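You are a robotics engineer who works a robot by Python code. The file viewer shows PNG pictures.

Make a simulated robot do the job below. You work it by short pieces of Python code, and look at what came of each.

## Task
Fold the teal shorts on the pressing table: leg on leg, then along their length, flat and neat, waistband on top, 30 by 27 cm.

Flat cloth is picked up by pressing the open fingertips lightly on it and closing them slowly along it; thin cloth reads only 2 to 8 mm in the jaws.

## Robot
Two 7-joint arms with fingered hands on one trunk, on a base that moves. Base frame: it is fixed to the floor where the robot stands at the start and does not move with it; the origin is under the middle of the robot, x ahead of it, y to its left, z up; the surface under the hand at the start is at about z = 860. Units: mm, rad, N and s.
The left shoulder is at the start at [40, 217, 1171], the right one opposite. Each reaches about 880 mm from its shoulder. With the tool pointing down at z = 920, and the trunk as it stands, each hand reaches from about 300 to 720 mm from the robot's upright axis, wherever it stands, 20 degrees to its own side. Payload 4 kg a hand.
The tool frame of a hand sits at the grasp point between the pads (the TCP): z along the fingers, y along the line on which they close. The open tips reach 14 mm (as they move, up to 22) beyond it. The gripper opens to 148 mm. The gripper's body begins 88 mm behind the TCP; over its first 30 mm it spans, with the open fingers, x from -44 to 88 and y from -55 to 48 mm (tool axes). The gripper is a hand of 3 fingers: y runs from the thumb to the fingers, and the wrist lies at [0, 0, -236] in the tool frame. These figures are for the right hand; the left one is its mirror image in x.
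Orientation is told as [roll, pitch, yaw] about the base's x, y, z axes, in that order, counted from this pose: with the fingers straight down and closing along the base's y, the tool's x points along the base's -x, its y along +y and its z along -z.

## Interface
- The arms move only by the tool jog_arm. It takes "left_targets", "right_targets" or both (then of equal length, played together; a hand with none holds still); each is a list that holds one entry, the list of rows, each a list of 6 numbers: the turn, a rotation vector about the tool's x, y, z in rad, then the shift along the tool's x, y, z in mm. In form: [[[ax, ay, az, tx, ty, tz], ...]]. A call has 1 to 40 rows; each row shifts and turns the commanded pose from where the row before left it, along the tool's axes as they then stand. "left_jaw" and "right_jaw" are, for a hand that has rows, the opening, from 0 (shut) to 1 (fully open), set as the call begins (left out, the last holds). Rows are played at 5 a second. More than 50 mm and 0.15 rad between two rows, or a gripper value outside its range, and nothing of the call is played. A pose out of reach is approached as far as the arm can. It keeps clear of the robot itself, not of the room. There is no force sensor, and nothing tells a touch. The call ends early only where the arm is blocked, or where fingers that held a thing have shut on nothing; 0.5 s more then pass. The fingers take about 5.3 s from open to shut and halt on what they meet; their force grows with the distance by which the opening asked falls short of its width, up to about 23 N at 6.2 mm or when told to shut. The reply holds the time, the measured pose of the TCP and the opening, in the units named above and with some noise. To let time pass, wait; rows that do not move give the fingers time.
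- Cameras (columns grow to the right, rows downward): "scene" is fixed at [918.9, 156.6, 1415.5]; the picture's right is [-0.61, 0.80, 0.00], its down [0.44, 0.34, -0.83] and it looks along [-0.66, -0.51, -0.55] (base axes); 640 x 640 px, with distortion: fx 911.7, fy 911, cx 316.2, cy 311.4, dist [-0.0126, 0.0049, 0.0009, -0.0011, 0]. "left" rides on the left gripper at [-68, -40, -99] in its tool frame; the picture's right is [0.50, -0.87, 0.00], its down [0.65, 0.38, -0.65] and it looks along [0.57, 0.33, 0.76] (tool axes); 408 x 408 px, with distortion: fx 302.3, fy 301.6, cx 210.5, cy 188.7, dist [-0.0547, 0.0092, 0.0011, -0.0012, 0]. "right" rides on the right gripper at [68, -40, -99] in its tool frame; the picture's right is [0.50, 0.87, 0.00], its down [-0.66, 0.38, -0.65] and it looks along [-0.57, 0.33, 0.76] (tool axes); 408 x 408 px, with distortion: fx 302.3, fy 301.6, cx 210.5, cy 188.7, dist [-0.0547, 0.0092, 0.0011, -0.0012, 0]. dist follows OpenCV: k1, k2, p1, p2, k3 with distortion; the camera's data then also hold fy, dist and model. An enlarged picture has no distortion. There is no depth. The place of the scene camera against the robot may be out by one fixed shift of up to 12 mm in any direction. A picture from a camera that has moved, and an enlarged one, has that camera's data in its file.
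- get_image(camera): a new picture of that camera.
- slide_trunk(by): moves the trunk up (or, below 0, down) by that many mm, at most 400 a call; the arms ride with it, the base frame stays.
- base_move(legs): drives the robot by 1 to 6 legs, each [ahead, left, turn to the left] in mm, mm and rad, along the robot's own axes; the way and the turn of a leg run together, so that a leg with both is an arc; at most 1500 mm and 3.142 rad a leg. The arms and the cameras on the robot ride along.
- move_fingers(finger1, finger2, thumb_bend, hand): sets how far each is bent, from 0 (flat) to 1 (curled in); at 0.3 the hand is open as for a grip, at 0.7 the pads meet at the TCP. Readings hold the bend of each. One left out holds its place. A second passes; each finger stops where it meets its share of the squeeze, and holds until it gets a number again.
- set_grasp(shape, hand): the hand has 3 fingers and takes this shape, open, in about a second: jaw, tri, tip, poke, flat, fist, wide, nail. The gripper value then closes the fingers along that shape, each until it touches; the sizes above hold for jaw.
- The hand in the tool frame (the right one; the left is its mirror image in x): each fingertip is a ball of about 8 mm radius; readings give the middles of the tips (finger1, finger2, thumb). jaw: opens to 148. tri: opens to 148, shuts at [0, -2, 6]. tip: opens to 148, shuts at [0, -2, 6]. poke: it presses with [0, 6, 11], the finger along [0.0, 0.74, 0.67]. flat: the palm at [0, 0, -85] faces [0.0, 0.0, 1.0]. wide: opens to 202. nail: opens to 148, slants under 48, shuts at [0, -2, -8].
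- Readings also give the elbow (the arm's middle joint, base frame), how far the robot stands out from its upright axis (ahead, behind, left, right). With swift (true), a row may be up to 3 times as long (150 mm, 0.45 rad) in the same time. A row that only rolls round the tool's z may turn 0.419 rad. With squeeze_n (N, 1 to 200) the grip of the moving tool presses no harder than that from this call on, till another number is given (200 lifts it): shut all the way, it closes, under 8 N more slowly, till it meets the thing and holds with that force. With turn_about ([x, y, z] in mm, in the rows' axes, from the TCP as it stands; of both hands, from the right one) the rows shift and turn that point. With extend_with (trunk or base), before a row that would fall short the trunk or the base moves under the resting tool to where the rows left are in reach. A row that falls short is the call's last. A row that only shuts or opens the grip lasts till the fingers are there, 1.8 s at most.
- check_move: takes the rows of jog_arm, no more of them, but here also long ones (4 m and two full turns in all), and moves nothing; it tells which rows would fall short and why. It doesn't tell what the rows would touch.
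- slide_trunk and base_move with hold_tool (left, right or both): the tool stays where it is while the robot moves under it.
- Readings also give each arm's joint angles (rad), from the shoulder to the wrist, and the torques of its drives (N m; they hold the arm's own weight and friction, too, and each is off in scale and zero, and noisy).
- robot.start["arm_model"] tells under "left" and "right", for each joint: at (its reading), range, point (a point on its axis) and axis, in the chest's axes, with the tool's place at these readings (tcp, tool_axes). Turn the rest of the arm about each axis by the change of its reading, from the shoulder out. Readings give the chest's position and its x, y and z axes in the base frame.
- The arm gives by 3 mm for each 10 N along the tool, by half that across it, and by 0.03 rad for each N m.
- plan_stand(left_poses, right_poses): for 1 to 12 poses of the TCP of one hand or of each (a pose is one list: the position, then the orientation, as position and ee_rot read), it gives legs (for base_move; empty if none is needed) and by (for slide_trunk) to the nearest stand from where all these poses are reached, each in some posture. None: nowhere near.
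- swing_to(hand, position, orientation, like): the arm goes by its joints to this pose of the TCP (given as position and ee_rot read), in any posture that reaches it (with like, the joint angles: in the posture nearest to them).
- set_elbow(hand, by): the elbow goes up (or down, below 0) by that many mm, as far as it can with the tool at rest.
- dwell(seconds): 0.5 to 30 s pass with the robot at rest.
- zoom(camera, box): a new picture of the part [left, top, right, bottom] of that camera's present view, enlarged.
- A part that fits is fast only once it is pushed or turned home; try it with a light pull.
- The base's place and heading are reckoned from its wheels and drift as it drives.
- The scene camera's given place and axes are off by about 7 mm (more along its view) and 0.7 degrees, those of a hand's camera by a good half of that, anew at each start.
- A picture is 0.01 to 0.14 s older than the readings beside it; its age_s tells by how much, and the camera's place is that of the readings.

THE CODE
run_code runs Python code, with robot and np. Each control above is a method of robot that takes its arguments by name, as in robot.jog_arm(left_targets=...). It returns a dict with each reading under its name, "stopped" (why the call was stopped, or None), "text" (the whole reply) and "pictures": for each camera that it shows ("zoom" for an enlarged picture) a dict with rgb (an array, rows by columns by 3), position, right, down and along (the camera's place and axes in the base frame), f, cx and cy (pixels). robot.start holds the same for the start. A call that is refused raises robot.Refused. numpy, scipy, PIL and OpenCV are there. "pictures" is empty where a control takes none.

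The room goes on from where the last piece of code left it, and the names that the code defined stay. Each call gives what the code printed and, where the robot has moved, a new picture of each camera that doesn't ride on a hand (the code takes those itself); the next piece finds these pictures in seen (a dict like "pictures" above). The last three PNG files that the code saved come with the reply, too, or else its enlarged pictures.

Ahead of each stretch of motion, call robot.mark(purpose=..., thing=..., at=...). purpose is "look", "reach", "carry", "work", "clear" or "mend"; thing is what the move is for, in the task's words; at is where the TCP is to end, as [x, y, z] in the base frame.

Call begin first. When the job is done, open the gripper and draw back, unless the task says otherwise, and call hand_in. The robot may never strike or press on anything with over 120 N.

Request:
begin()

```text
The code runs in /workdir/runs/start0.
clock: 0.0
left_position: [494.4, 11.8, 1139.4]
left_ee_rot: [0.0, 0.0, 0.002]
left_finger_gap: 148.0
left_shape: jaw
left_bend: [0.3, 0.3, 0.3]
left_fingertips: [[-71.9, 41.3, 5.9], [71.1, 40.5, 5.8], [0.2, -81.9, 6.1]]
left_joint angles: [2.047, 0.202, -1.646, 1.396, -1.81, 2.056, -1.063]
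left_joint torques: [19.0, 1.82, 6.6, -2.78, 0.01, 0.0, 0.02]
left_elbow: [364.0, 261.0, 1336.0]
right_position: [375.3, -435.2, 1091.2]
right_ee_rot: [0.003, -0.004, -0.002]
right_finger_gap: 148.0
right_shape: jaw
right_bend: [0.3, 0.3, 0.3]
right_fingertips: [[71.8, 41.1, 5.5], [-70.9, 40.4, 5.6], [0.8, -82.2, 5.7]]
right_joint angles: [-0.237, 2.053, 0.354, 1.915, -1.663, 1.792, 1.482]
right_joint torques: [8.58, 13.06, 5.53, -2.09, -0.12, -0.08, -0.02]
right_elbow: [109.0, -536.0, 1338.0]
trunk travel left (down, up): [-342.0, 164.0]
robot x, y, heading: [-1.0, 1.7, 0.003]
stands out: [590.0, 280.0, 320.0, 620.0]
chest position: [4.6, -2.1, 1170.5]
chest axes: [[1.0, 0.0, -0.0039], [0.0, 1.0, 0.0018], [0.0039, -0.0018, 1.0]]
at 0 s; pictures: scene
```

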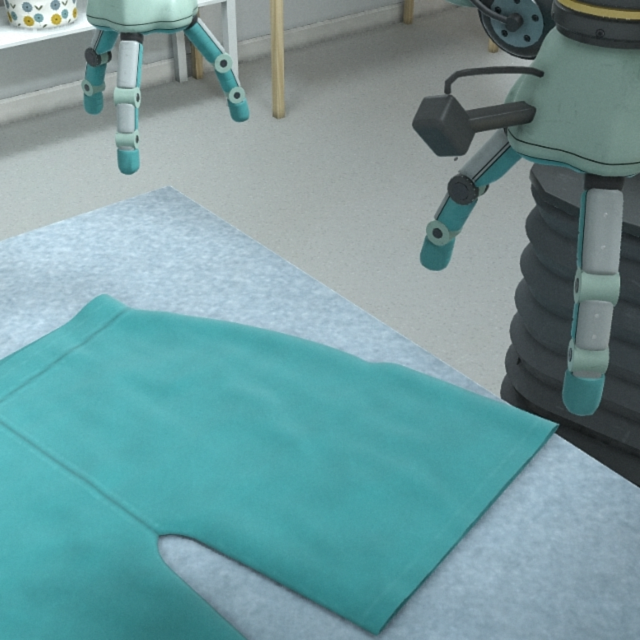

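```python
import numpy as np, cv2
from PIL import Image
print(robot.start.keys())
for k,v in robot.start.items():
    if k not in('pictures',): print(k, v)
P={}
for c in ['scene','left','right']:
    r=robot.get_image(camera=c)
    p=r['pictures'][c]; P[c]=p
    print(c,{k:v for k,v in p.items() if k!='rgb'})
    Image.fromarray(p['rgb']).resize((816,816),Image.LANCZOS).save(f'{c}0.png')
```

```text
dict_keys(['stopped', 'text', 'clock', 'left_position', 'left_ee_rot', 'left_finger_gap', 'left_shape', 'left_bend', 'left_fingertips', 'left_joint angles', 'left_joint torques', 'left_elbow', 'right_position', 'right_ee_rot', 'right_finger_gap', 'right_shape', 'right_bend', 'right_fingertips', 'right_joint angles', 'right_joint torques', 'right_elbow', 'trunk travel left (down, up)', 'robot x, y, heading', 'stands out', 'chest position', 'chest axes', 'pictures', 'arm_model'])
stopped None
text clock: 0.0
left_position: [494.4, 11.8, 1139.4]
left_ee_rot: [0.0, 0.0, 0.002]
left_finger_gap: 148.0
left_shape: jaw
left_bend: [0.3, 0.3, 0.3]
left_fingertips: [[-71.9, 41.3, 5.9], [71.1, 40.5, 5.8], [0.2, -81.9, 6.1]]
left_joint angles: [2.047, 0.202, -1.646, 1.396, -1.81, 2.056, -1.063]
left_joint torques: [19.0, 1.82, 6.6, -2.78, 0.01, 0.0, 0.02]
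left_elbow: [364.0, 261.0, 1336.0]
right_position: [375.3, -435.2, 1091.2]
right_ee_rot: [0.003, -0.004, -0.002]
right_finger_gap: 148.0
right_shape: jaw
right_bend: [0.3, 0.3, 0.3]
right_fingertips: [[71.8, 41.1, 5.5], [-70.9, 40.4, 5.6], [0.8, -82.2, 5.7]]
right_joint angles: [-0.237, 2.053, 0.354, 1.915, -1.663, 1.792, 1.482]
right_joint torques: [8.58, 13.06, 5.53, -2.09, -0.12, -0.08, -0.02]
right_elbow: [109.0, -536.0, 1338.0]
trunk travel left (down, up): [-342.0, 164.0]
robot x, y, heading: [-1.0, 1.7, 0.003]
stands out: [590.0, 280.0, 320.0, 620.0]
chest position: [4.6, -2.1, 1170.5]
chest axes: [[1.0, 0.0, -0.0039], [0.0, 1.0, 0.0018], [0.0039, -0.0018, 1.0]]
clock 0.0
left_position [494.4, 11.8, 1139.4]
left_ee_rot [0.0, 0.0, 0.002]
left_finger_gap 148.0
left_shape jaw
left_bend [0.3, 0.3, 0.3]
left_fingertips [[-71.9, 41.3, 5.9], [71.1, 40.5, 5.8], [0.2, -81.9, 6.1]]
left_joint angles [2.047, 0.202, -1.646, 1.396, -1.81, 2.056, -1.063]
left_joint torques [19.0, 1.82, 6.6, -2.78, 0.01, 0.0, 0.02]
left_elbow [364.0, 261.0, 1336.0]
right_position [375.3, -435.2, 1091.2]
right_ee_rot [0.003, -0.004, -0.002]
right_finger_gap 148.0
right_shape jaw
right_bend [0.3, 0.3, 0.3]
right_fingertips [[71.8, 41.1, 5.5], [-70.9, 40.4, 5.6], [0.8, -82.2, 5.7]]
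right_joint angles [-0.237, 2.053, 0.354, 1.915, -1.663, 1.792, 1.482]
right_joint torques [8.58, 13.06, 5.53, -2.09, -0.12, -0.08, -0.02]
right_elbow [109.0, -536.0, 1338.0]
trunk travel left (down, up) [-342.0, 164.0]
robot x, y, heading [-1.0, 1.7, 0.003]
stands out [590.0, 280.0, 320.0, 620.0]
chest position [4.6, -2.1, 1170.5]
chest axes [[1.0, 0.0, -0.0039], [0.0, 1.0, 0.0018], [0.0039, -0.0018, 1.0]]
arm_model {'left': {'at': [2.04762, 0.20263, -1.64672, 1.39679, -1.80973, 2.05635, -1.06256], 'range': [[-1.15192, 2.96706], [-0.40143, 2.56563], [-2.56563, 2.56563], [0.03491, 2.51327], [-2.86234, 2.86234], [-2.86234, 2.86234], [-3.00197, 3.00197]], 'point': [[35.4, 148.5, 0.7], [35.4, 218.7, 0.6], [130.6, 240.8, 50.2], [359.1, 263.1, 166.7], [415.7, 191.8, 189.3], [483.7, 16.7, 209.2], [484.1, 16.6, 154.2]], 'axis': [[0.0, -1.0, 0.0018], [-0.4624, 0.0016, 0.8867], [-0.8685, -0.2021, -0.4525], [0.4475, 0.0726, -0.8913], [-0.3602, 0.9269, -0.1054], [0.4168, 0.7585, 0.5009], [-0.0075, 0.0031, 1.0]], 'slides': [False, False, False, False, False, False, False], 'tcp': [485.5, 16.0, -26.5], 'tool_axes': [[-1.0, -0.0012, -0.0075], [-0.0012, 1.0, -0.0031], [0.0075, -0.0031, -1.0]]}, 'right': {'at': [-0.23736, 2.05181, 0.35517, 1.91532, -1.66295, 1.79333, 1.48231], 'range': [[-1.15192, 2.96706], [-0.40143, 2.56563], [-2.56563, 2.56563], [0.03491, 2.51327], [-2.86234, 2.86234], [-2.86234, 2.86234], [-3.00197, 3.00197]], 'point': [[35.4, -144.3, 1.2], [35.4, -214.4, 1.4], [47.2, -311.5, 50.9], [104.1, -533.1, 168.8], [196.2, -516.4, 175.8], [364.2, -431.3, 161.7], [364.8, -431.3, 106.7]], 'axis': [[0.0, -1.0, 0.0018], [-0.9729, 0.0004, 0.2314], [0.107, -0.8857, 0.4518], [-0.146, 0.4354, 0.8883], [0.8895, 0.4507, -0.0747], [0.0833, 0.8627, -0.4989], [0.011, 0.0005, -0.9999]], 'slides':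 [False, False, False, False, False, False, False], 'tcp': [366.8, -431.2, -74.0], 'tool_axes': [[-0.9999, 0.0014, -0.011], [0.0014, 1.0, 0.0005], [0.011, 0.0005, -0.9999]]}}
scene {'position': array([ 918.9,  156.6, 1415.5]), 'right': array([-0.6063,  0.7953,  0.    ]), 'down': array([ 0.4394,  0.335 , -0.8335]), 'along': array([-0.6629, -0.5053, -0.5525]), 'f': 911.7, 'cx': 316.2, 'cy': 311.4, 'fy': 911.0, 'dist': array([-0.0126,  0.0049,  0.0009, -0.0011,  0.    ]), 'model': 'radial', 'age_s': 0.105}
left {'position': array([ 563.1,  -27.7, 1239.4]), 'right': array([-4.983e-01, -8.670e-01, -1.000e-04]), 'down': array([-0.6567,  0.3773,  0.6529]), 'along': array([-0.5661,  0.3253, -0.7574]), 'f': 302.3, 'cx': 210.5, 'cy': 188.7, 'fy': 301.6, 'dist': array([-0.0547,  0.0092,  0.0011, -0.0012,  0.    ]), 'model': 'radial', 'age_s': 0.045}
right {'position': array([ 306.5, -475.4, 1189.9]), 'right': array([-4.996e-01,  8.662e-01,  7.000e-04]), 'down': array([0.6525, 0.3758, 0.6581]), 'along': array([ 0.5698,  0.3292, -0.753 ]), 'f': 302.3, 'cx': 210.5, 'cy': 188.7, 'fy': 301.6, 'dist': array([-0.0547,  0.0092,  0.0011, -0.0012,  0.    ]), 'model': 'radial', 'age_s': 0.029}
at 0 s; pictures: scene0.png, left0.png, right0.png
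```

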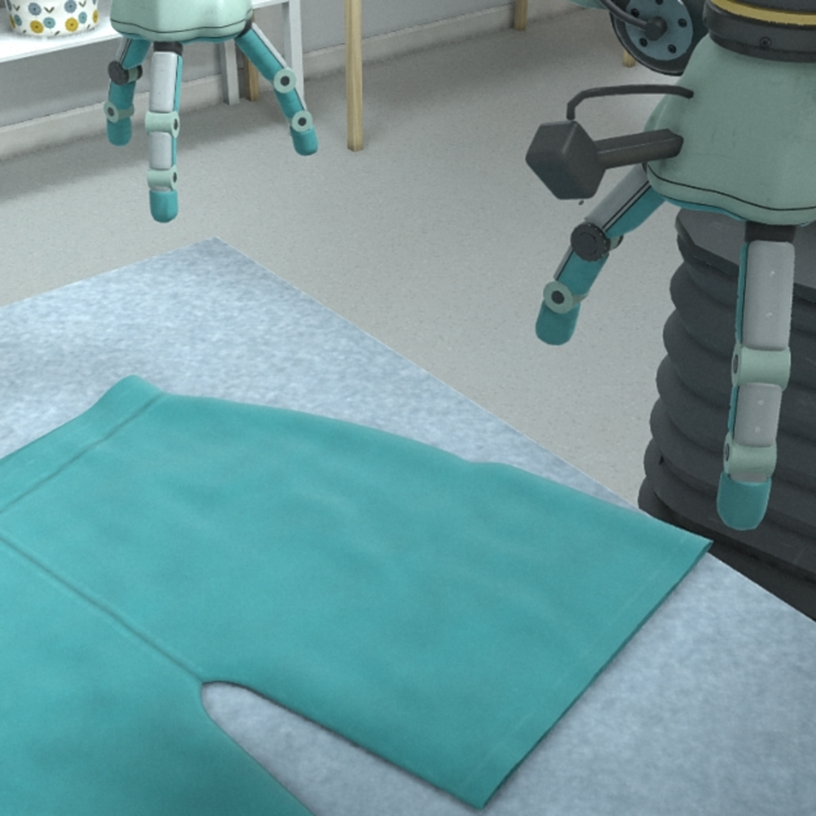

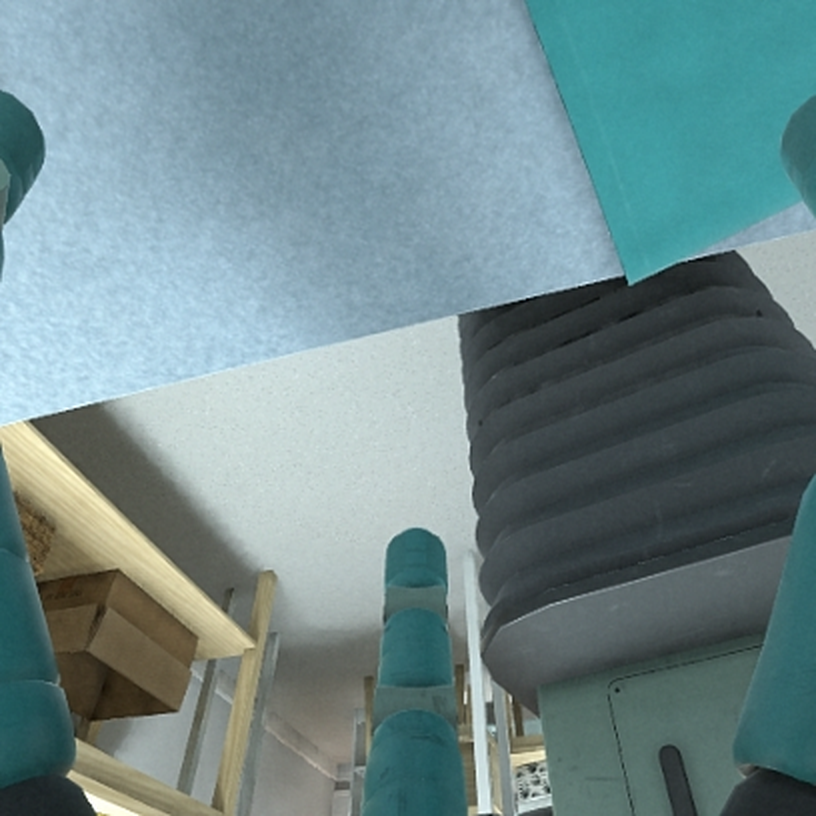

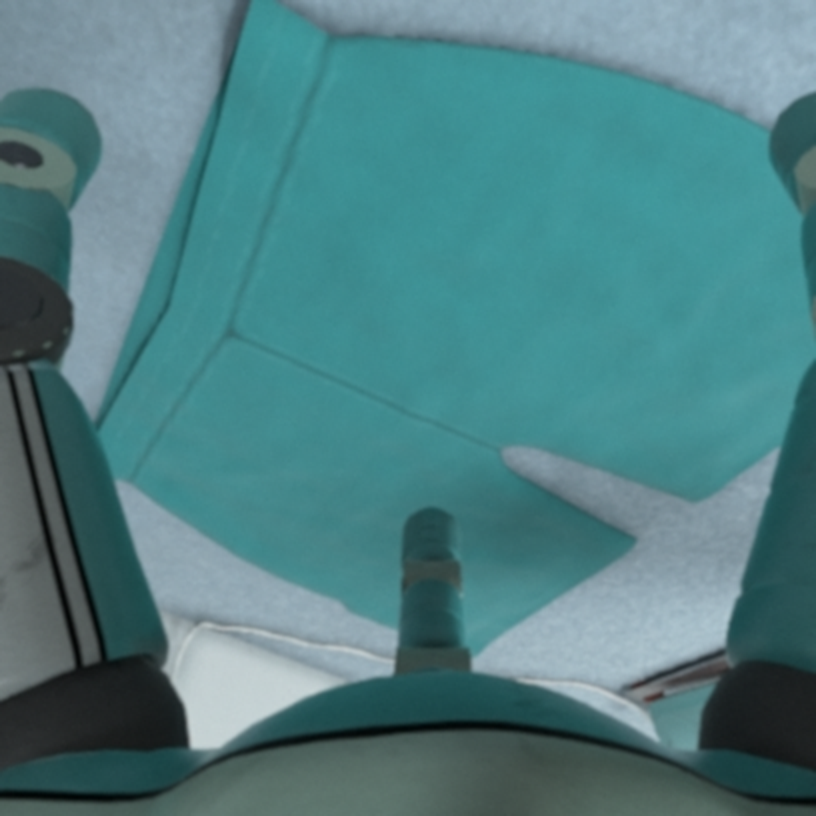

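```python
def proj(p,X):
    X=np.asarray(X,float); d=X-np.asarray(p['position'])
    x=d@np.asarray(p['right']); y=d@np.asarray(p['down']); z=d@np.asarray(p['along'])
    z=np.where(z>1,z,np.nan)
    x=x/z;y=y/z
    k=p.get('dist',None)
    if k is not None:
        k1,k2,p1,p2,k3=k; r2=x*x+y*y
        rad=1+k1*r2+k2*r2*r2+k3*r2**3
        xd=x*rad+2*p1*x*y+p2*(r2+2*x*x); yd=y*rad+p1*(r2+2*y*y)+2*p2*x*y
        xd=np.where(r2<1.6,xd,np.nan)
        x,y=xd,yd
    return np.stack([p['f']*x+p['cx'],p.get('fy',p['f'])*y+p['cy']],-1)
def ray(p,u,v):
    K=np.array([[p['f'],0,p['cx']],[0,p.get('fy',p['f']),p['cy']],[0,0,1]])
    k=p.get('dist',None); k=np.zeros(5) if k is None else np.asarray(k,float)
    x,y=cv2.undistortPoints(np.array([[[u,v]]],float),K,k)[0,0]
    d=x*np.asarray(p['right'])+y*np.asarray(p['down'])+np.asarray(p['along'])
    return np.asarray(p['position'],float),d/np.linalg.norm(d)
def onz(p,u,v,z=860):
    o,d=ray(p,u,v); return o+d*(z-o[2])/d[2]
def tri(obs):
    A=np.zeros((3,3));b=np.zeros(3)
    for p,u,v in obs:
        o,d=ray(p,u,v);M=np.eye(3)-np.outer(d,d);A+=M;b+=M@o
    X=np.linalg.solve(A,b)
    return X,[float(np.linalg.norm(np.cross(X-ray(p,u,v)[0],ray(p,u,v)[1]))) for p,u,v in obs]
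def ortho(p,z=860,xr=(150,1000),yr=(-650,300),s=1.0,grid=50):
    # picture: up=+x, left=+y
    xs=np.arange(xr[1],xr[0],-1/s); ys=np.arange(yr[1],yr[0],-1/s)
    Y,X=np.meshgrid(ys,xs)
    uv=proj(p,np.stack([X,Y,np.full_like(X,z)],-1))
    uv=np.nan_to_num(uv,nan=-100).astype(np.float32)
    im=cv2.remap(np.ascontiguousarray(p['rgb']),uv[...,0],uv[...,1],cv2.INTER_CUBIC)
    if grid:
        ov=im.copy()
        for x in range(int(np.ceil(xr[0]/grid))*grid,xr[1]+1,grid):
            r=int(round((xr[1]-x)*s)); cv2.line(ov,(0,r),(im.shape[1],r),(255,255,0),1); cv2.putText(im,str(x),(2,r-2),0,0.4,(255,0,0),1);cv2.putText(ov,str(x),(2,r-2),0,0.4,(255,0,0),1)
        for y in range(int(np.ceil(yr[0]/grid))*grid,yr[1]+1,grid):
            c=int(round((yr[1]-y)*s)); cv2.line(ov,(c,0),(c,im.shape[0]),(255,255,0),1); cv2.putText(im,str(y),(c+2,12),0,0.4,(255,0,0),1);cv2.putText(ov,str(y),(c+2,12),0,0.4,(255,0,0),1)
        im=cv2.addWeighted(im,0.75,ov,0.25,0)
    return im
for c in P: Image.fromarray(ortho(P[c])).save(f'o_{c}.png')
```

```text
at 0 s; pictures: o_scene.png, o_left.png, o_right.png
```

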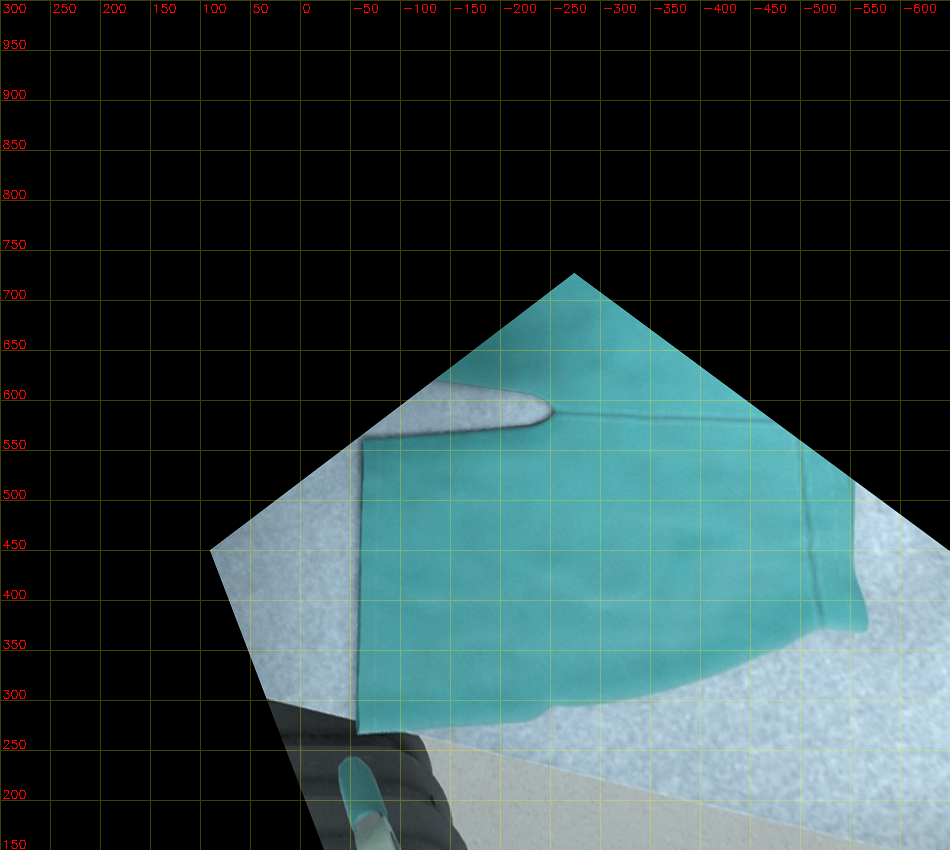

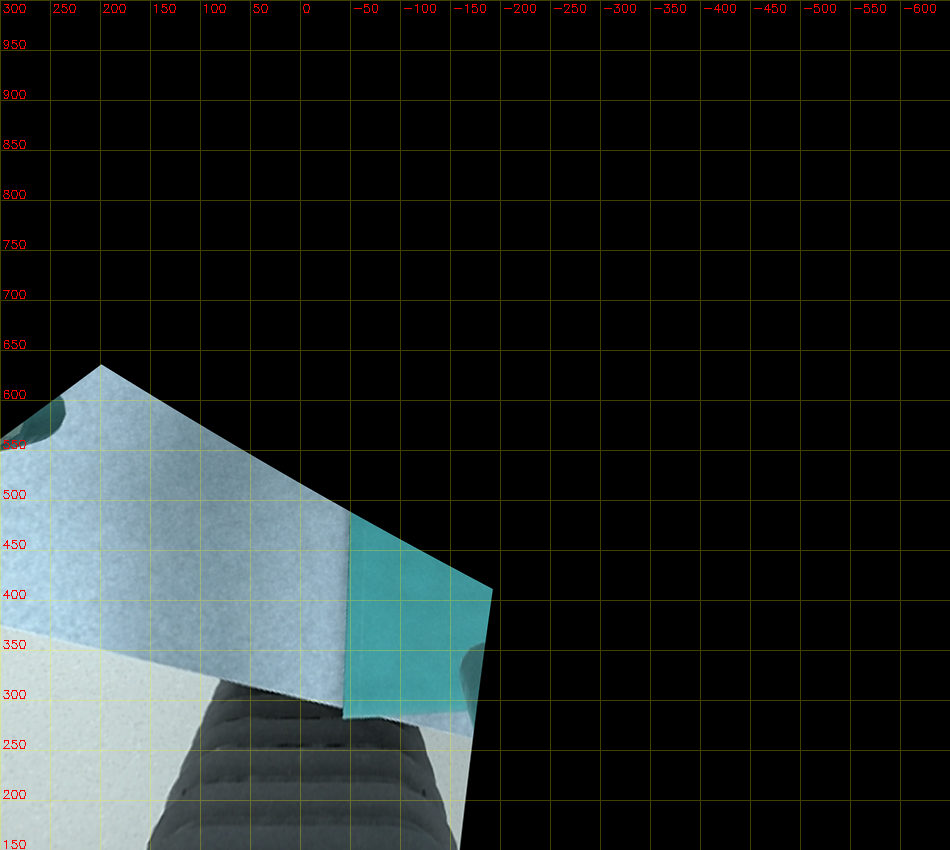

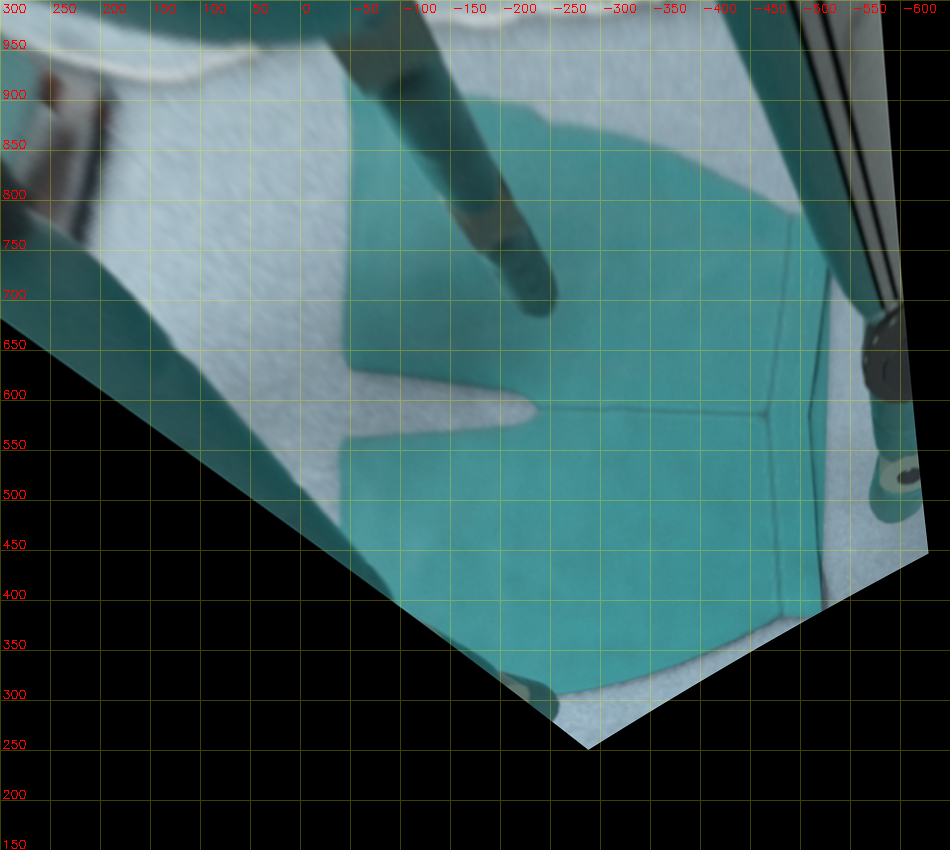

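```python
S,L,R=P['scene'],P['left'],P['right']
print('crotch',tri([(S,159,535),(R,250,226.5)]))
print('near inner hem',tri([(S,377,634),(R,348.5,250.5)]))
print('near outer hem',tri([(S,558,426),(L,315,142.5)]))
print('wb seam near',tri([(S,128,308),(R,165.5,18)]))
Z={}
for n,(c,b) in {'a':('right',[0,0,204,204]),'b':('right',[20,150,224,354]),'c':('right',[190,170,394,374])}.items():
    Z[n]=robot.zoom(camera=c,box=b)['pictures']['zoom']
    print(Z[n]['rgb'].shape,{k:v for k,v in Z[n].items() if k!='rgb'})
    Image.fromarray(Z[n]['rgb']).resize((816,816),Image.LANCZOS).save(f'z{n}.png')
```

```text
crotch (array([ 590.74838497, -243.98962638,  869.16936783]), [4.691337918441623, 4.691337918441663])
near inner hem (array([558.71144303, -56.21883491, 866.27098939]), [5.956248839053626, 5.956248839053514])
near outer hem (array([306.34258447, -42.96178646, 892.68495292]), [1.2364962220615336, 1.2364962220615354])
wb seam near (array([ 387.58866207, -487.86050861,  879.87977372]), [10.361791386286056, 10.36179138628596])
(408, 408, 3) {'position': array([ 306.5, -475.4, 1189.9]), 'right': array([-4.996e-01,  8.662e-01,  7.000e-04]), 'down': array([0.6525, 0.3758, 0.6581]), 'along': array([ 0.5698,  0.3292, -0.753 ]), 'f': 577.4, 'cx': 419.9, 'cy': 378.3, 'age_s': 0.029}
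(408, 408, 3) {'position': array([ 306.5, -475.4, 1189.9]), 'right': array([-4.996e-01,  8.662e-01,  7.000e-04]), 'down': array([0.6525, 0.3758, 0.6581]), 'along': array([ 0.5698,  0.3292, -0.753 ]), 'f': 585.1, 'cx': 380.8, 'cy': 76.9, 'age_s': 0.029}
(408, 408, 3) {'position': array([ 306.5, -475.4, 1189.9]), 'right': array([-4.996e-01,  8.662e-01,  7.000e-04]), 'down': array([0.6525, 0.3758, 0.6581]), 'along': array([ 0.5698,  0.3292, -0.753 ]), 'f': 581.6, 'cx': 40.0, 'cy': 37.0, 'age_s': 0.029}
at 0 s; pictures: za.png, zb.png, zc.png
```

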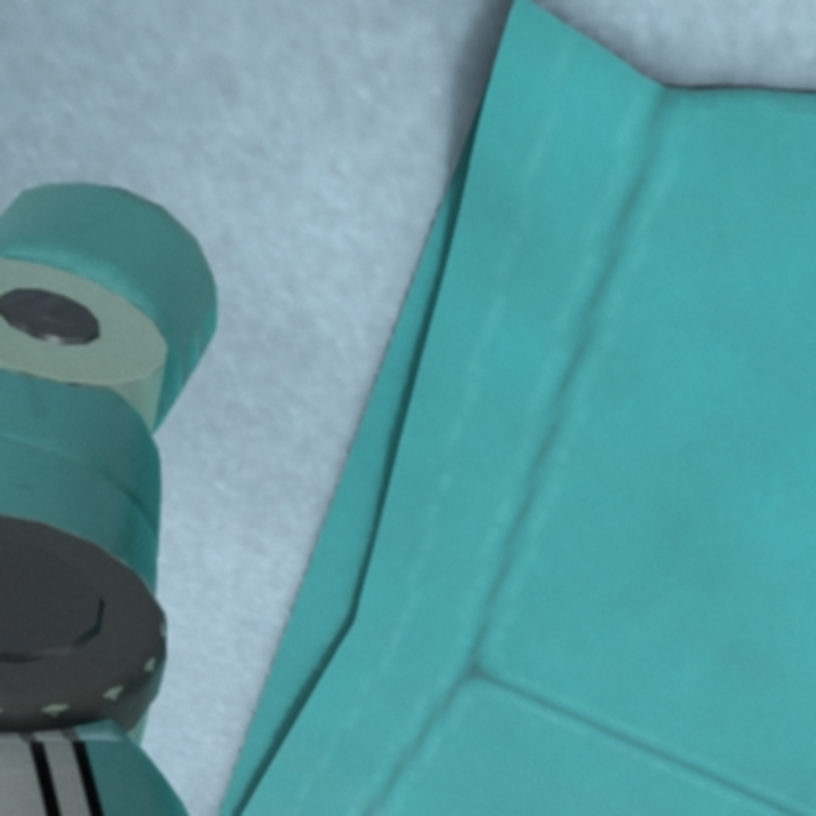

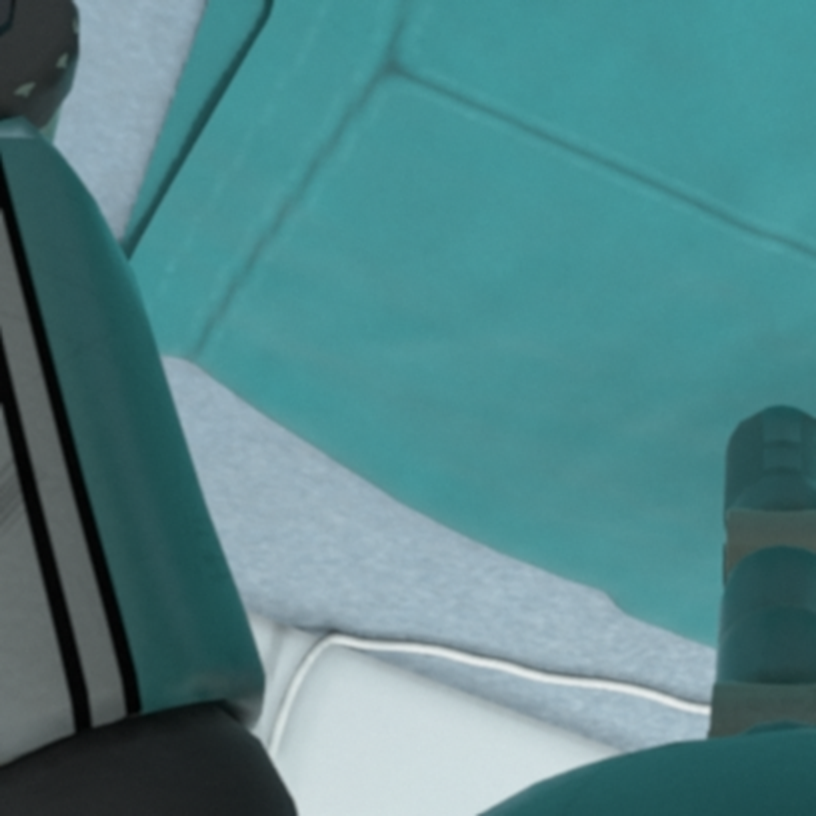

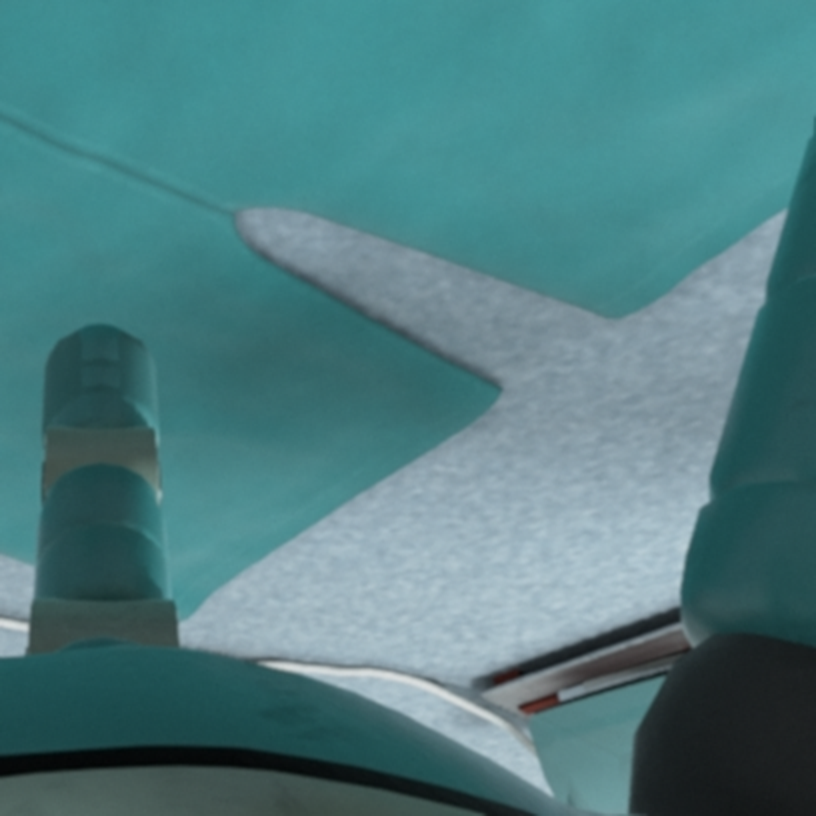

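```python
for n,(c,b) in {'d':('scene',[50,0,270,220]),'e':('scene',[400,200,640,440]),'f':('scene',[0,240,200,440])}.items():
    Z[n]=robot.zoom(camera=c,box=b)['pictures']['zoom']
    Image.fromarray(Z[n]['rgb']).save(f'z{n}.png')
for pitch in [0,-0.3,-0.5,-0.7]:
    r=robot.plan_stand(left_poses=[[880,-80,875,0,pitch,0],[310,-80,875,0,0,0]],right_poses=[[780,-490,875,0,pitch,0],[400,-490,875,0,0,0]])
    print(pitch,r['text'])
print('table corner',onz(S,168,186),onz(S,0,240),onz(S,640,487))
```

```text
0 legs: None
by: None
-0.3 legs: None
by: None
-0.5 legs: None
by: None
-0.7 legs: [[75.0, -75.0, 0.0], [0.0, 0.0, -0.262]]
by: -200.0
table corner [ 125.83782665 -707.39253435  860.        ] [ 363.38289264 -764.53653614  860.        ] [300.63926696  34.08185633 860.        ]
at 0 s; pictures: scene, zd.png, ze.png, zf.png
```

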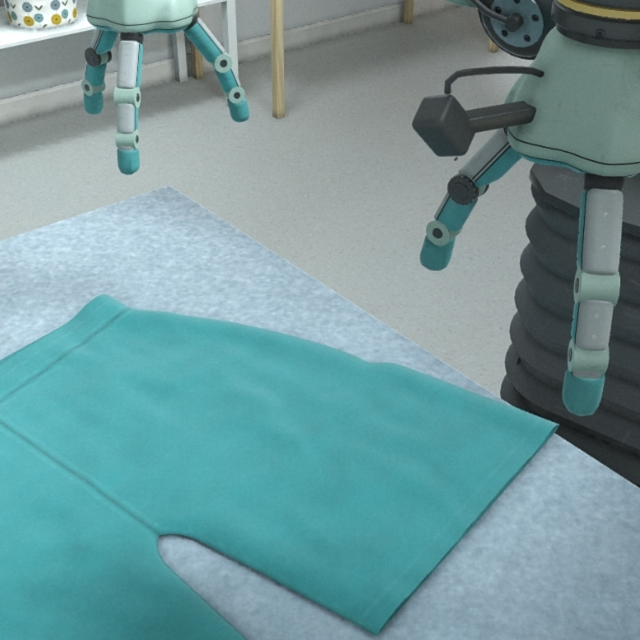

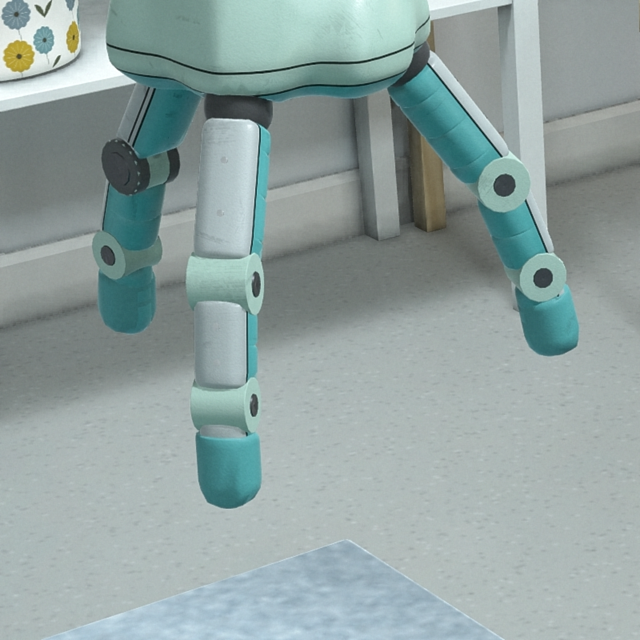

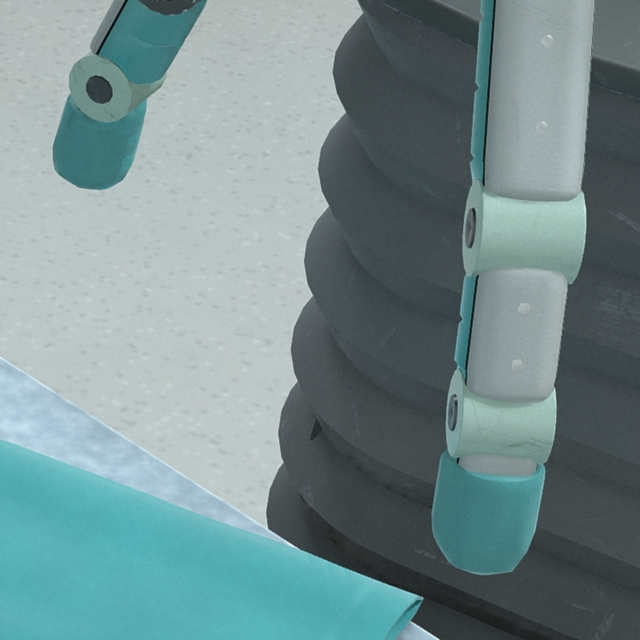

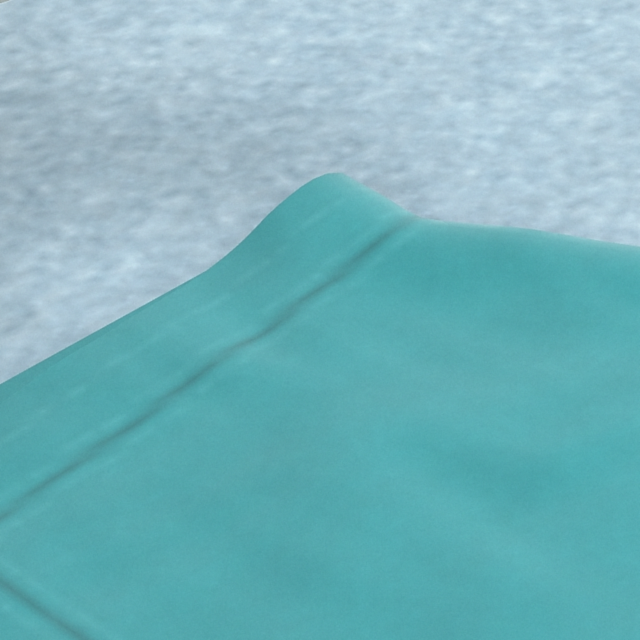

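```python
from scipy.spatial.transform import Rotation as Rot
R0=np.diag([-1.,1,-1])
def rpy2R(rpy): return Rot.from_euler('xyz',rpy).as_matrix()@R0
def R2rpy(M): return Rot.from_matrix(M@R0.T).as_euler('xyz')
st=robot.start
def tips(st,h):
    return np.array(st[h+'_position'])+np.array(st[h+'_fingertips'])@rpy2R(st[h+'_ee_rot']).T
for h in['left','right']:
    T=tips(st,h); print(h,T.round(1)); print(proj(Z['d' if h=='right' else 'e'],T).round(1))
for pose in [[700,-80,875,0,0,0],[750,-80,875,0,0,0],[800,-80,875,0,0,0],[830,-80,875,0,0,0],[860,-80,875,0,0,0],[900,-80,875,0,0,0],[880,-80,875,0,-.2,0],[880,-80,875,0,-.4,0],[880,-80,875,0,-.6,0]]:
    r=robot.plan_stand(left_poses=[pose]); print(pose,r['text'].replace('\n',' '))
for pose in [[700,-490,875,0,0,0],[750,-490,875,0,0,0],[780,-490,875,0,0,0],[780,-490,875,0,-.2,0],[780,-490,875,0,-.4,0]]:
    r=robot.plan_stand(right_poses=[pose]); print(pose,r['text'].replace('\n',' '))
```

```text
left [[ 566.2   53.2 1133.5]
 [ 423.2   52.2 1133.6]
 [ 494.4  -70.1 1133.3]]
[[498.5 546.5]
 [757.5 217. ]
 [115.4 177.7]]
right [[ 303.6 -393.9 1085.5]
 [ 446.3 -394.9 1086. ]
 [ 374.4 -517.4 1085.3]]
[[575.7 358.3]
 [254.  503.1]
 [158.  338.1]]
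[700, -80, 875, 0, 0, 0] legs: [[0.0, 0.0, -1.047]] by: 0.0
[750, -80, 875, 0, 0, 0] legs: [[75.0, 0.0, 0.0], [0.0, 0.0, -1.047]] by: -200.0
[800, -80, 875, 0, 0, 0] legs: [[75.0, 0.0, 0.0], [0.0, 0.0, -1.571]] by: -100.0
[830, -80, 875, 0, 0, 0] legs: [[150.0, 150.0, 0.0], [0.0, 0.0, -1.571]] by: -200.0
[860, -80, 875, 0, 0, 0] legs: [[150.0, 150.0, 0.0], [0.0, 0.0, -1.571]] by: -200.0
[900, -80, 875, 0, 0, 0] legs: [[150.0, 150.0, 0.0], [0.0, 0.0, -1.571]] by: -200.0
[880, -80, 875, 0, -0.2, 0] legs: [[150.0, 150.0, 0.0], [0.0, 0.0, -1.571]] by: -200.0
[880, -80, 875, 0, -0.4, 0] legs: [[75.0, -75.0, 0.0], [0.0, 0.0, -1.047]] by: -200.0
[880, -80, 875, 0, -0.6, 0] legs: [[75.0, 0.0, 0.0], [0.0, 0.0, -1.047]] by: -200.0
[700, -490, 875, 0, 0, 0] legs: [[75.0, -150.0, 0.0], [0.0, 0.0, 1.047]] by: -200.0
[750, -490, 875, 0, 0, 0] legs: [[75.0, -150.0, 0.0], [0.0, 0.0, 1.047]] by: -200.0
[780, -490, 875, 0, 0, 0] legs: [[75.0, -150.0, 0.0], [0.0, 0.0, 1.047]] by: -200.0
[780, -490, 875, 0, -0.2, 0] legs: [[75.0, -150.0, 0.0], [0.0, 0.0, 1.047]] by: -200.0
[780, -490, 875, 0, -0.4, 0] legs: [[75.0, -75.0, 0.0], [0.0, 0.0, 0.524]] by: -200.0
at 0 s; pictures: scene
```

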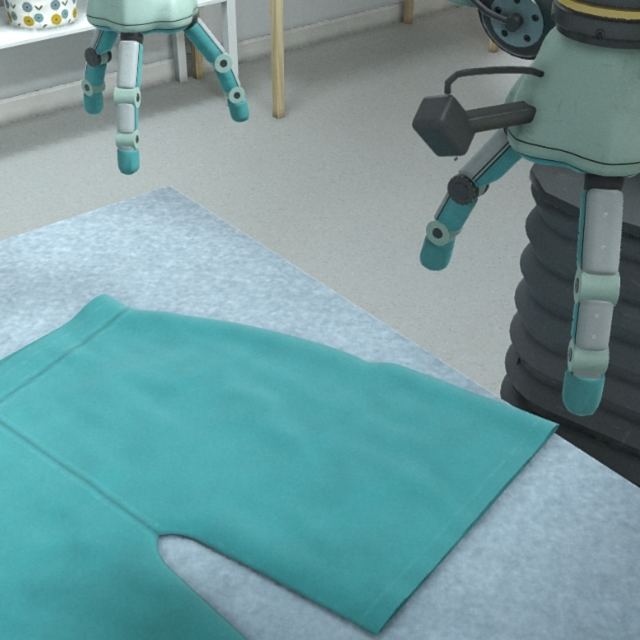

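```python
def zm(c,b,name=None):
    z=robot.zoom(camera=c,box=b)['pictures']['zoom']
    if name: Z[name]=z
    return z
def sheet(ps,fn,size=640,cols=2):
    ims=[np.array(Image.fromarray(p['rgb'] if isinstance(p,dict) else p).resize((size,size),Image.LANCZOS)) for p in ps]
    while len(ims)%cols: ims.append(np.zeros_like(ims[0]))
    Image.fromarray(np.vstack([np.hstack(ims[i:i+cols]) for i in range(0,len(ims),cols)])).save(fn)
sheet([zm('scene',[110,480,220,590],'s1'),zm('scene',[320,530,430,640],'s2')],'sh1.png')
sheet([zm('scene',[500,370,610,480],'s3'),zm('left',[270,90,370,190],'l1')],'sh2.png')
sheet([zm('right',[220,190,360,330],'r1'),zm('right',[30,130,170,270],'r2')],'sh3.png')
```

```text
at 0 s; pictures: sh1.png, sh2.png, sh3.png
```

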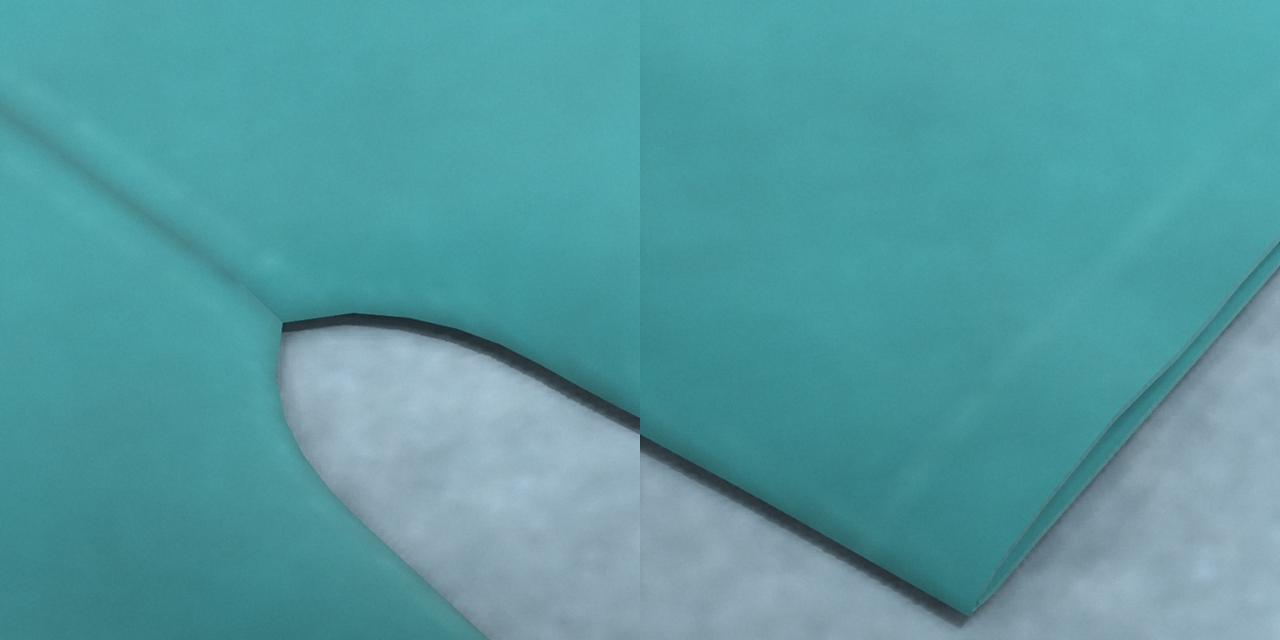

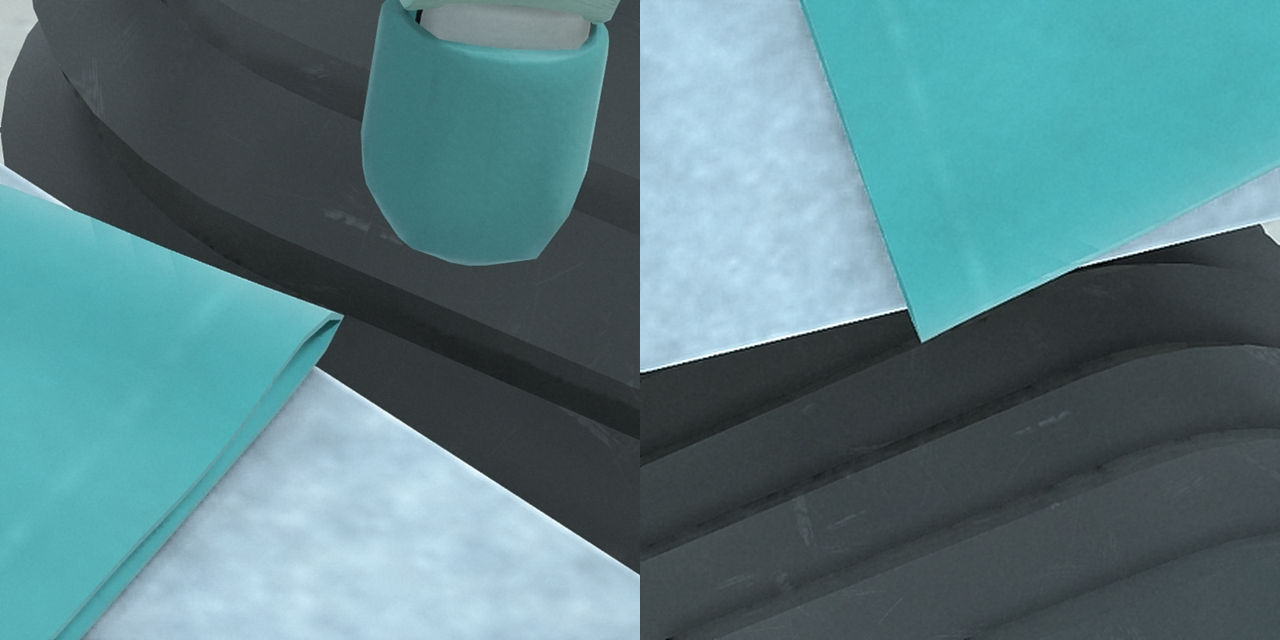

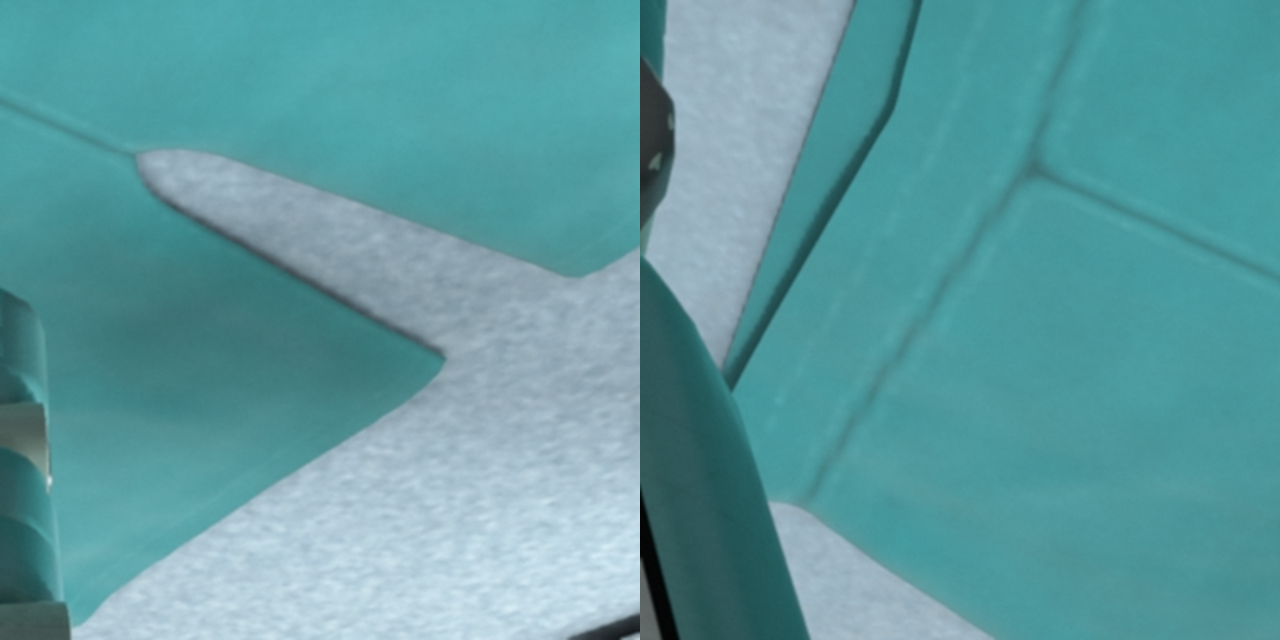

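```python
from scipy.optimize import least_squares
def corr(p,c,hand=False):
    # c: rotvec (cam axes, rad) + shift (cam axes mm)
    q=dict(p); M=np.stack([p['right'],p['down'],p['along']],1).astype(float)
    U,_,Vt=np.linalg.svd(M); M=U@Vt
    q['position']=np.asarray(p['position'])+M@c[3:6]
    M=M@Rot.from_rotvec(c[:3]).as_matrix()
    q['right'],q['down'],q['along']=M.T
    return q
k=408/640
TL,TR=tips(st,'left'),tips(st,'right')
tipobs=[(Z['d'],TR[0],(551,330)),(Z['d'],TR[1],(229,479)),(Z['d'],TR[2],(128,309)),(Z['e'],TL[0],(488,528)),(Z['e'],TL[2],(94,152))]
LM={'crotch':[('scene',Z['s1'],283,323),('right',Z['r1'],135*k,155*k)],
'nih':[('scene',Z['s2'],333,614),('right',Z['r1'],577*k,278*k)],
'noh':[('scene',Z['s3'],343,316),('left',Z['l1'],283*k,342*k)],
'nws':[('scene',Z['f'],418,217),('right',Z['a'],332,44)]}
edge=[('scene',Z['s3'],640,575),('scene',Z['s3'],0,165),('scene',Z['d'],347,539),('left',Z['l1'],0,372*k),('left',Z['l1'],620*k,226*k),('left',L,0,213.5)]
names=list(LM)
def res(x,zprior=10):
    C={'scene':x[0:6],'left':x[6:12],'right':x[12:18]}
    zt,d0,ang=x[18:21]; Xs=x[21:].reshape(-1,3)
    r=[]
    r+=list(C['scene'][:3]/0.008)+list(C['scene'][3:]/8)
    for h in['left','right']: r+=list(C[h][:3]/0.005)+list(C[h][3:]/2.5)
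    r.append((zt-860)/zprior)
    for p,X,uv in tipobs:
        q=corr(p,C['scene']); o,d=ray(q,*uv); r+=list(np.cross(X-o,d)/1.5)
    for n,X in zip(names,Xs):
        for c,p,u,v in LM[n]:
            o,d=ray(corr(p,C[c]),u,v); r+=list(np.cross(X-o,d)/1.0)
        r.append((X[2]-zt-3)/(1.5 if n!='nws' else 4))
    for c,p,u,v in edge:
        X=onz(corr(p,C[c]),u,v,zt); r.append((X[0]*np.cos(ang)+X[1]*np.sin(ang)-d0)/1.0)
    return np.array(r)
x0=np.r_[np.zeros(18),860,289,-0.24,[590,-244,865],[560,-56,865],[285,-45,865],[385,-490,865]]
sol=least_squares(res,x0,x_scale=np.r_[np.tile([.01]*3+[5]*3,3),5,5,.01,np.ones(12)*5],diff_step=None)
x=sol.x; np.set_printoptions(suppress=True,precision=3,linewidth=150)
print(sol.cost,x[:18].reshape(3,6),x[18:21],x[21:].reshape(-1,3))
print(np.sqrt(np.diag(np.linalg.inv(sol.jac.T@sol.jac)))[18:])
CAL={'scene':x[0:6],'left':x[6:12],'right':x[12:18]}; ZT=x[18]
for n,p,u,v in [('fih',Z['r1'],446*k,357*k),('foh',Z['r1'],80*k,628*k),('wc',Z['r2'],397*k,170*k),('fws',Z['r2'],168*k,505*k),('wfront',Z['r2'],253*k,108*k),('wback',Z['r2'],182*k,90*k)]:
    print(n,onz(corr(p,CAL['right']),u,v,ZT+4))
for c in ['scene','right']: Image.fromarray(ortho(corr(P[c],CAL[c]),z=ZT+3)).save(f'o_{c}.png')
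```

```text
8.867380453972462 [[-0.009  0.01   0.001 -0.687 -0.231  4.21 ]
 [-0.002  0.002  0.001  0.843  1.159 -0.149]
 [-0.002 -0.005 -0.002 -3.604  1.407  0.224]] [861.518 291.037  -0.234] [[ 592.7   -241.683  863.82 ]
 [ 565.109  -51.22   864.212]
 [ 280.083  -43.79   864.908]
 [ 386.827 -485.662  870.447]]
[2.786 3.383 0.003 2.024 2.08  2.615 2.258 1.903 2.906 3.985 2.029 3.133 2.038 2.403 2.518]
fih [629.858 -58.659 865.518]
foh [923.441 -49.14  865.518]
wc [ 586.944 -467.467  865.518]
fws [ 785.328 -492.2    865.518]
wfront [ 586.095 -511.001  865.518]
wback [ 590.085 -530.357  865.518]
at 0 s; pictures: o_scene.png, o_right.png
```

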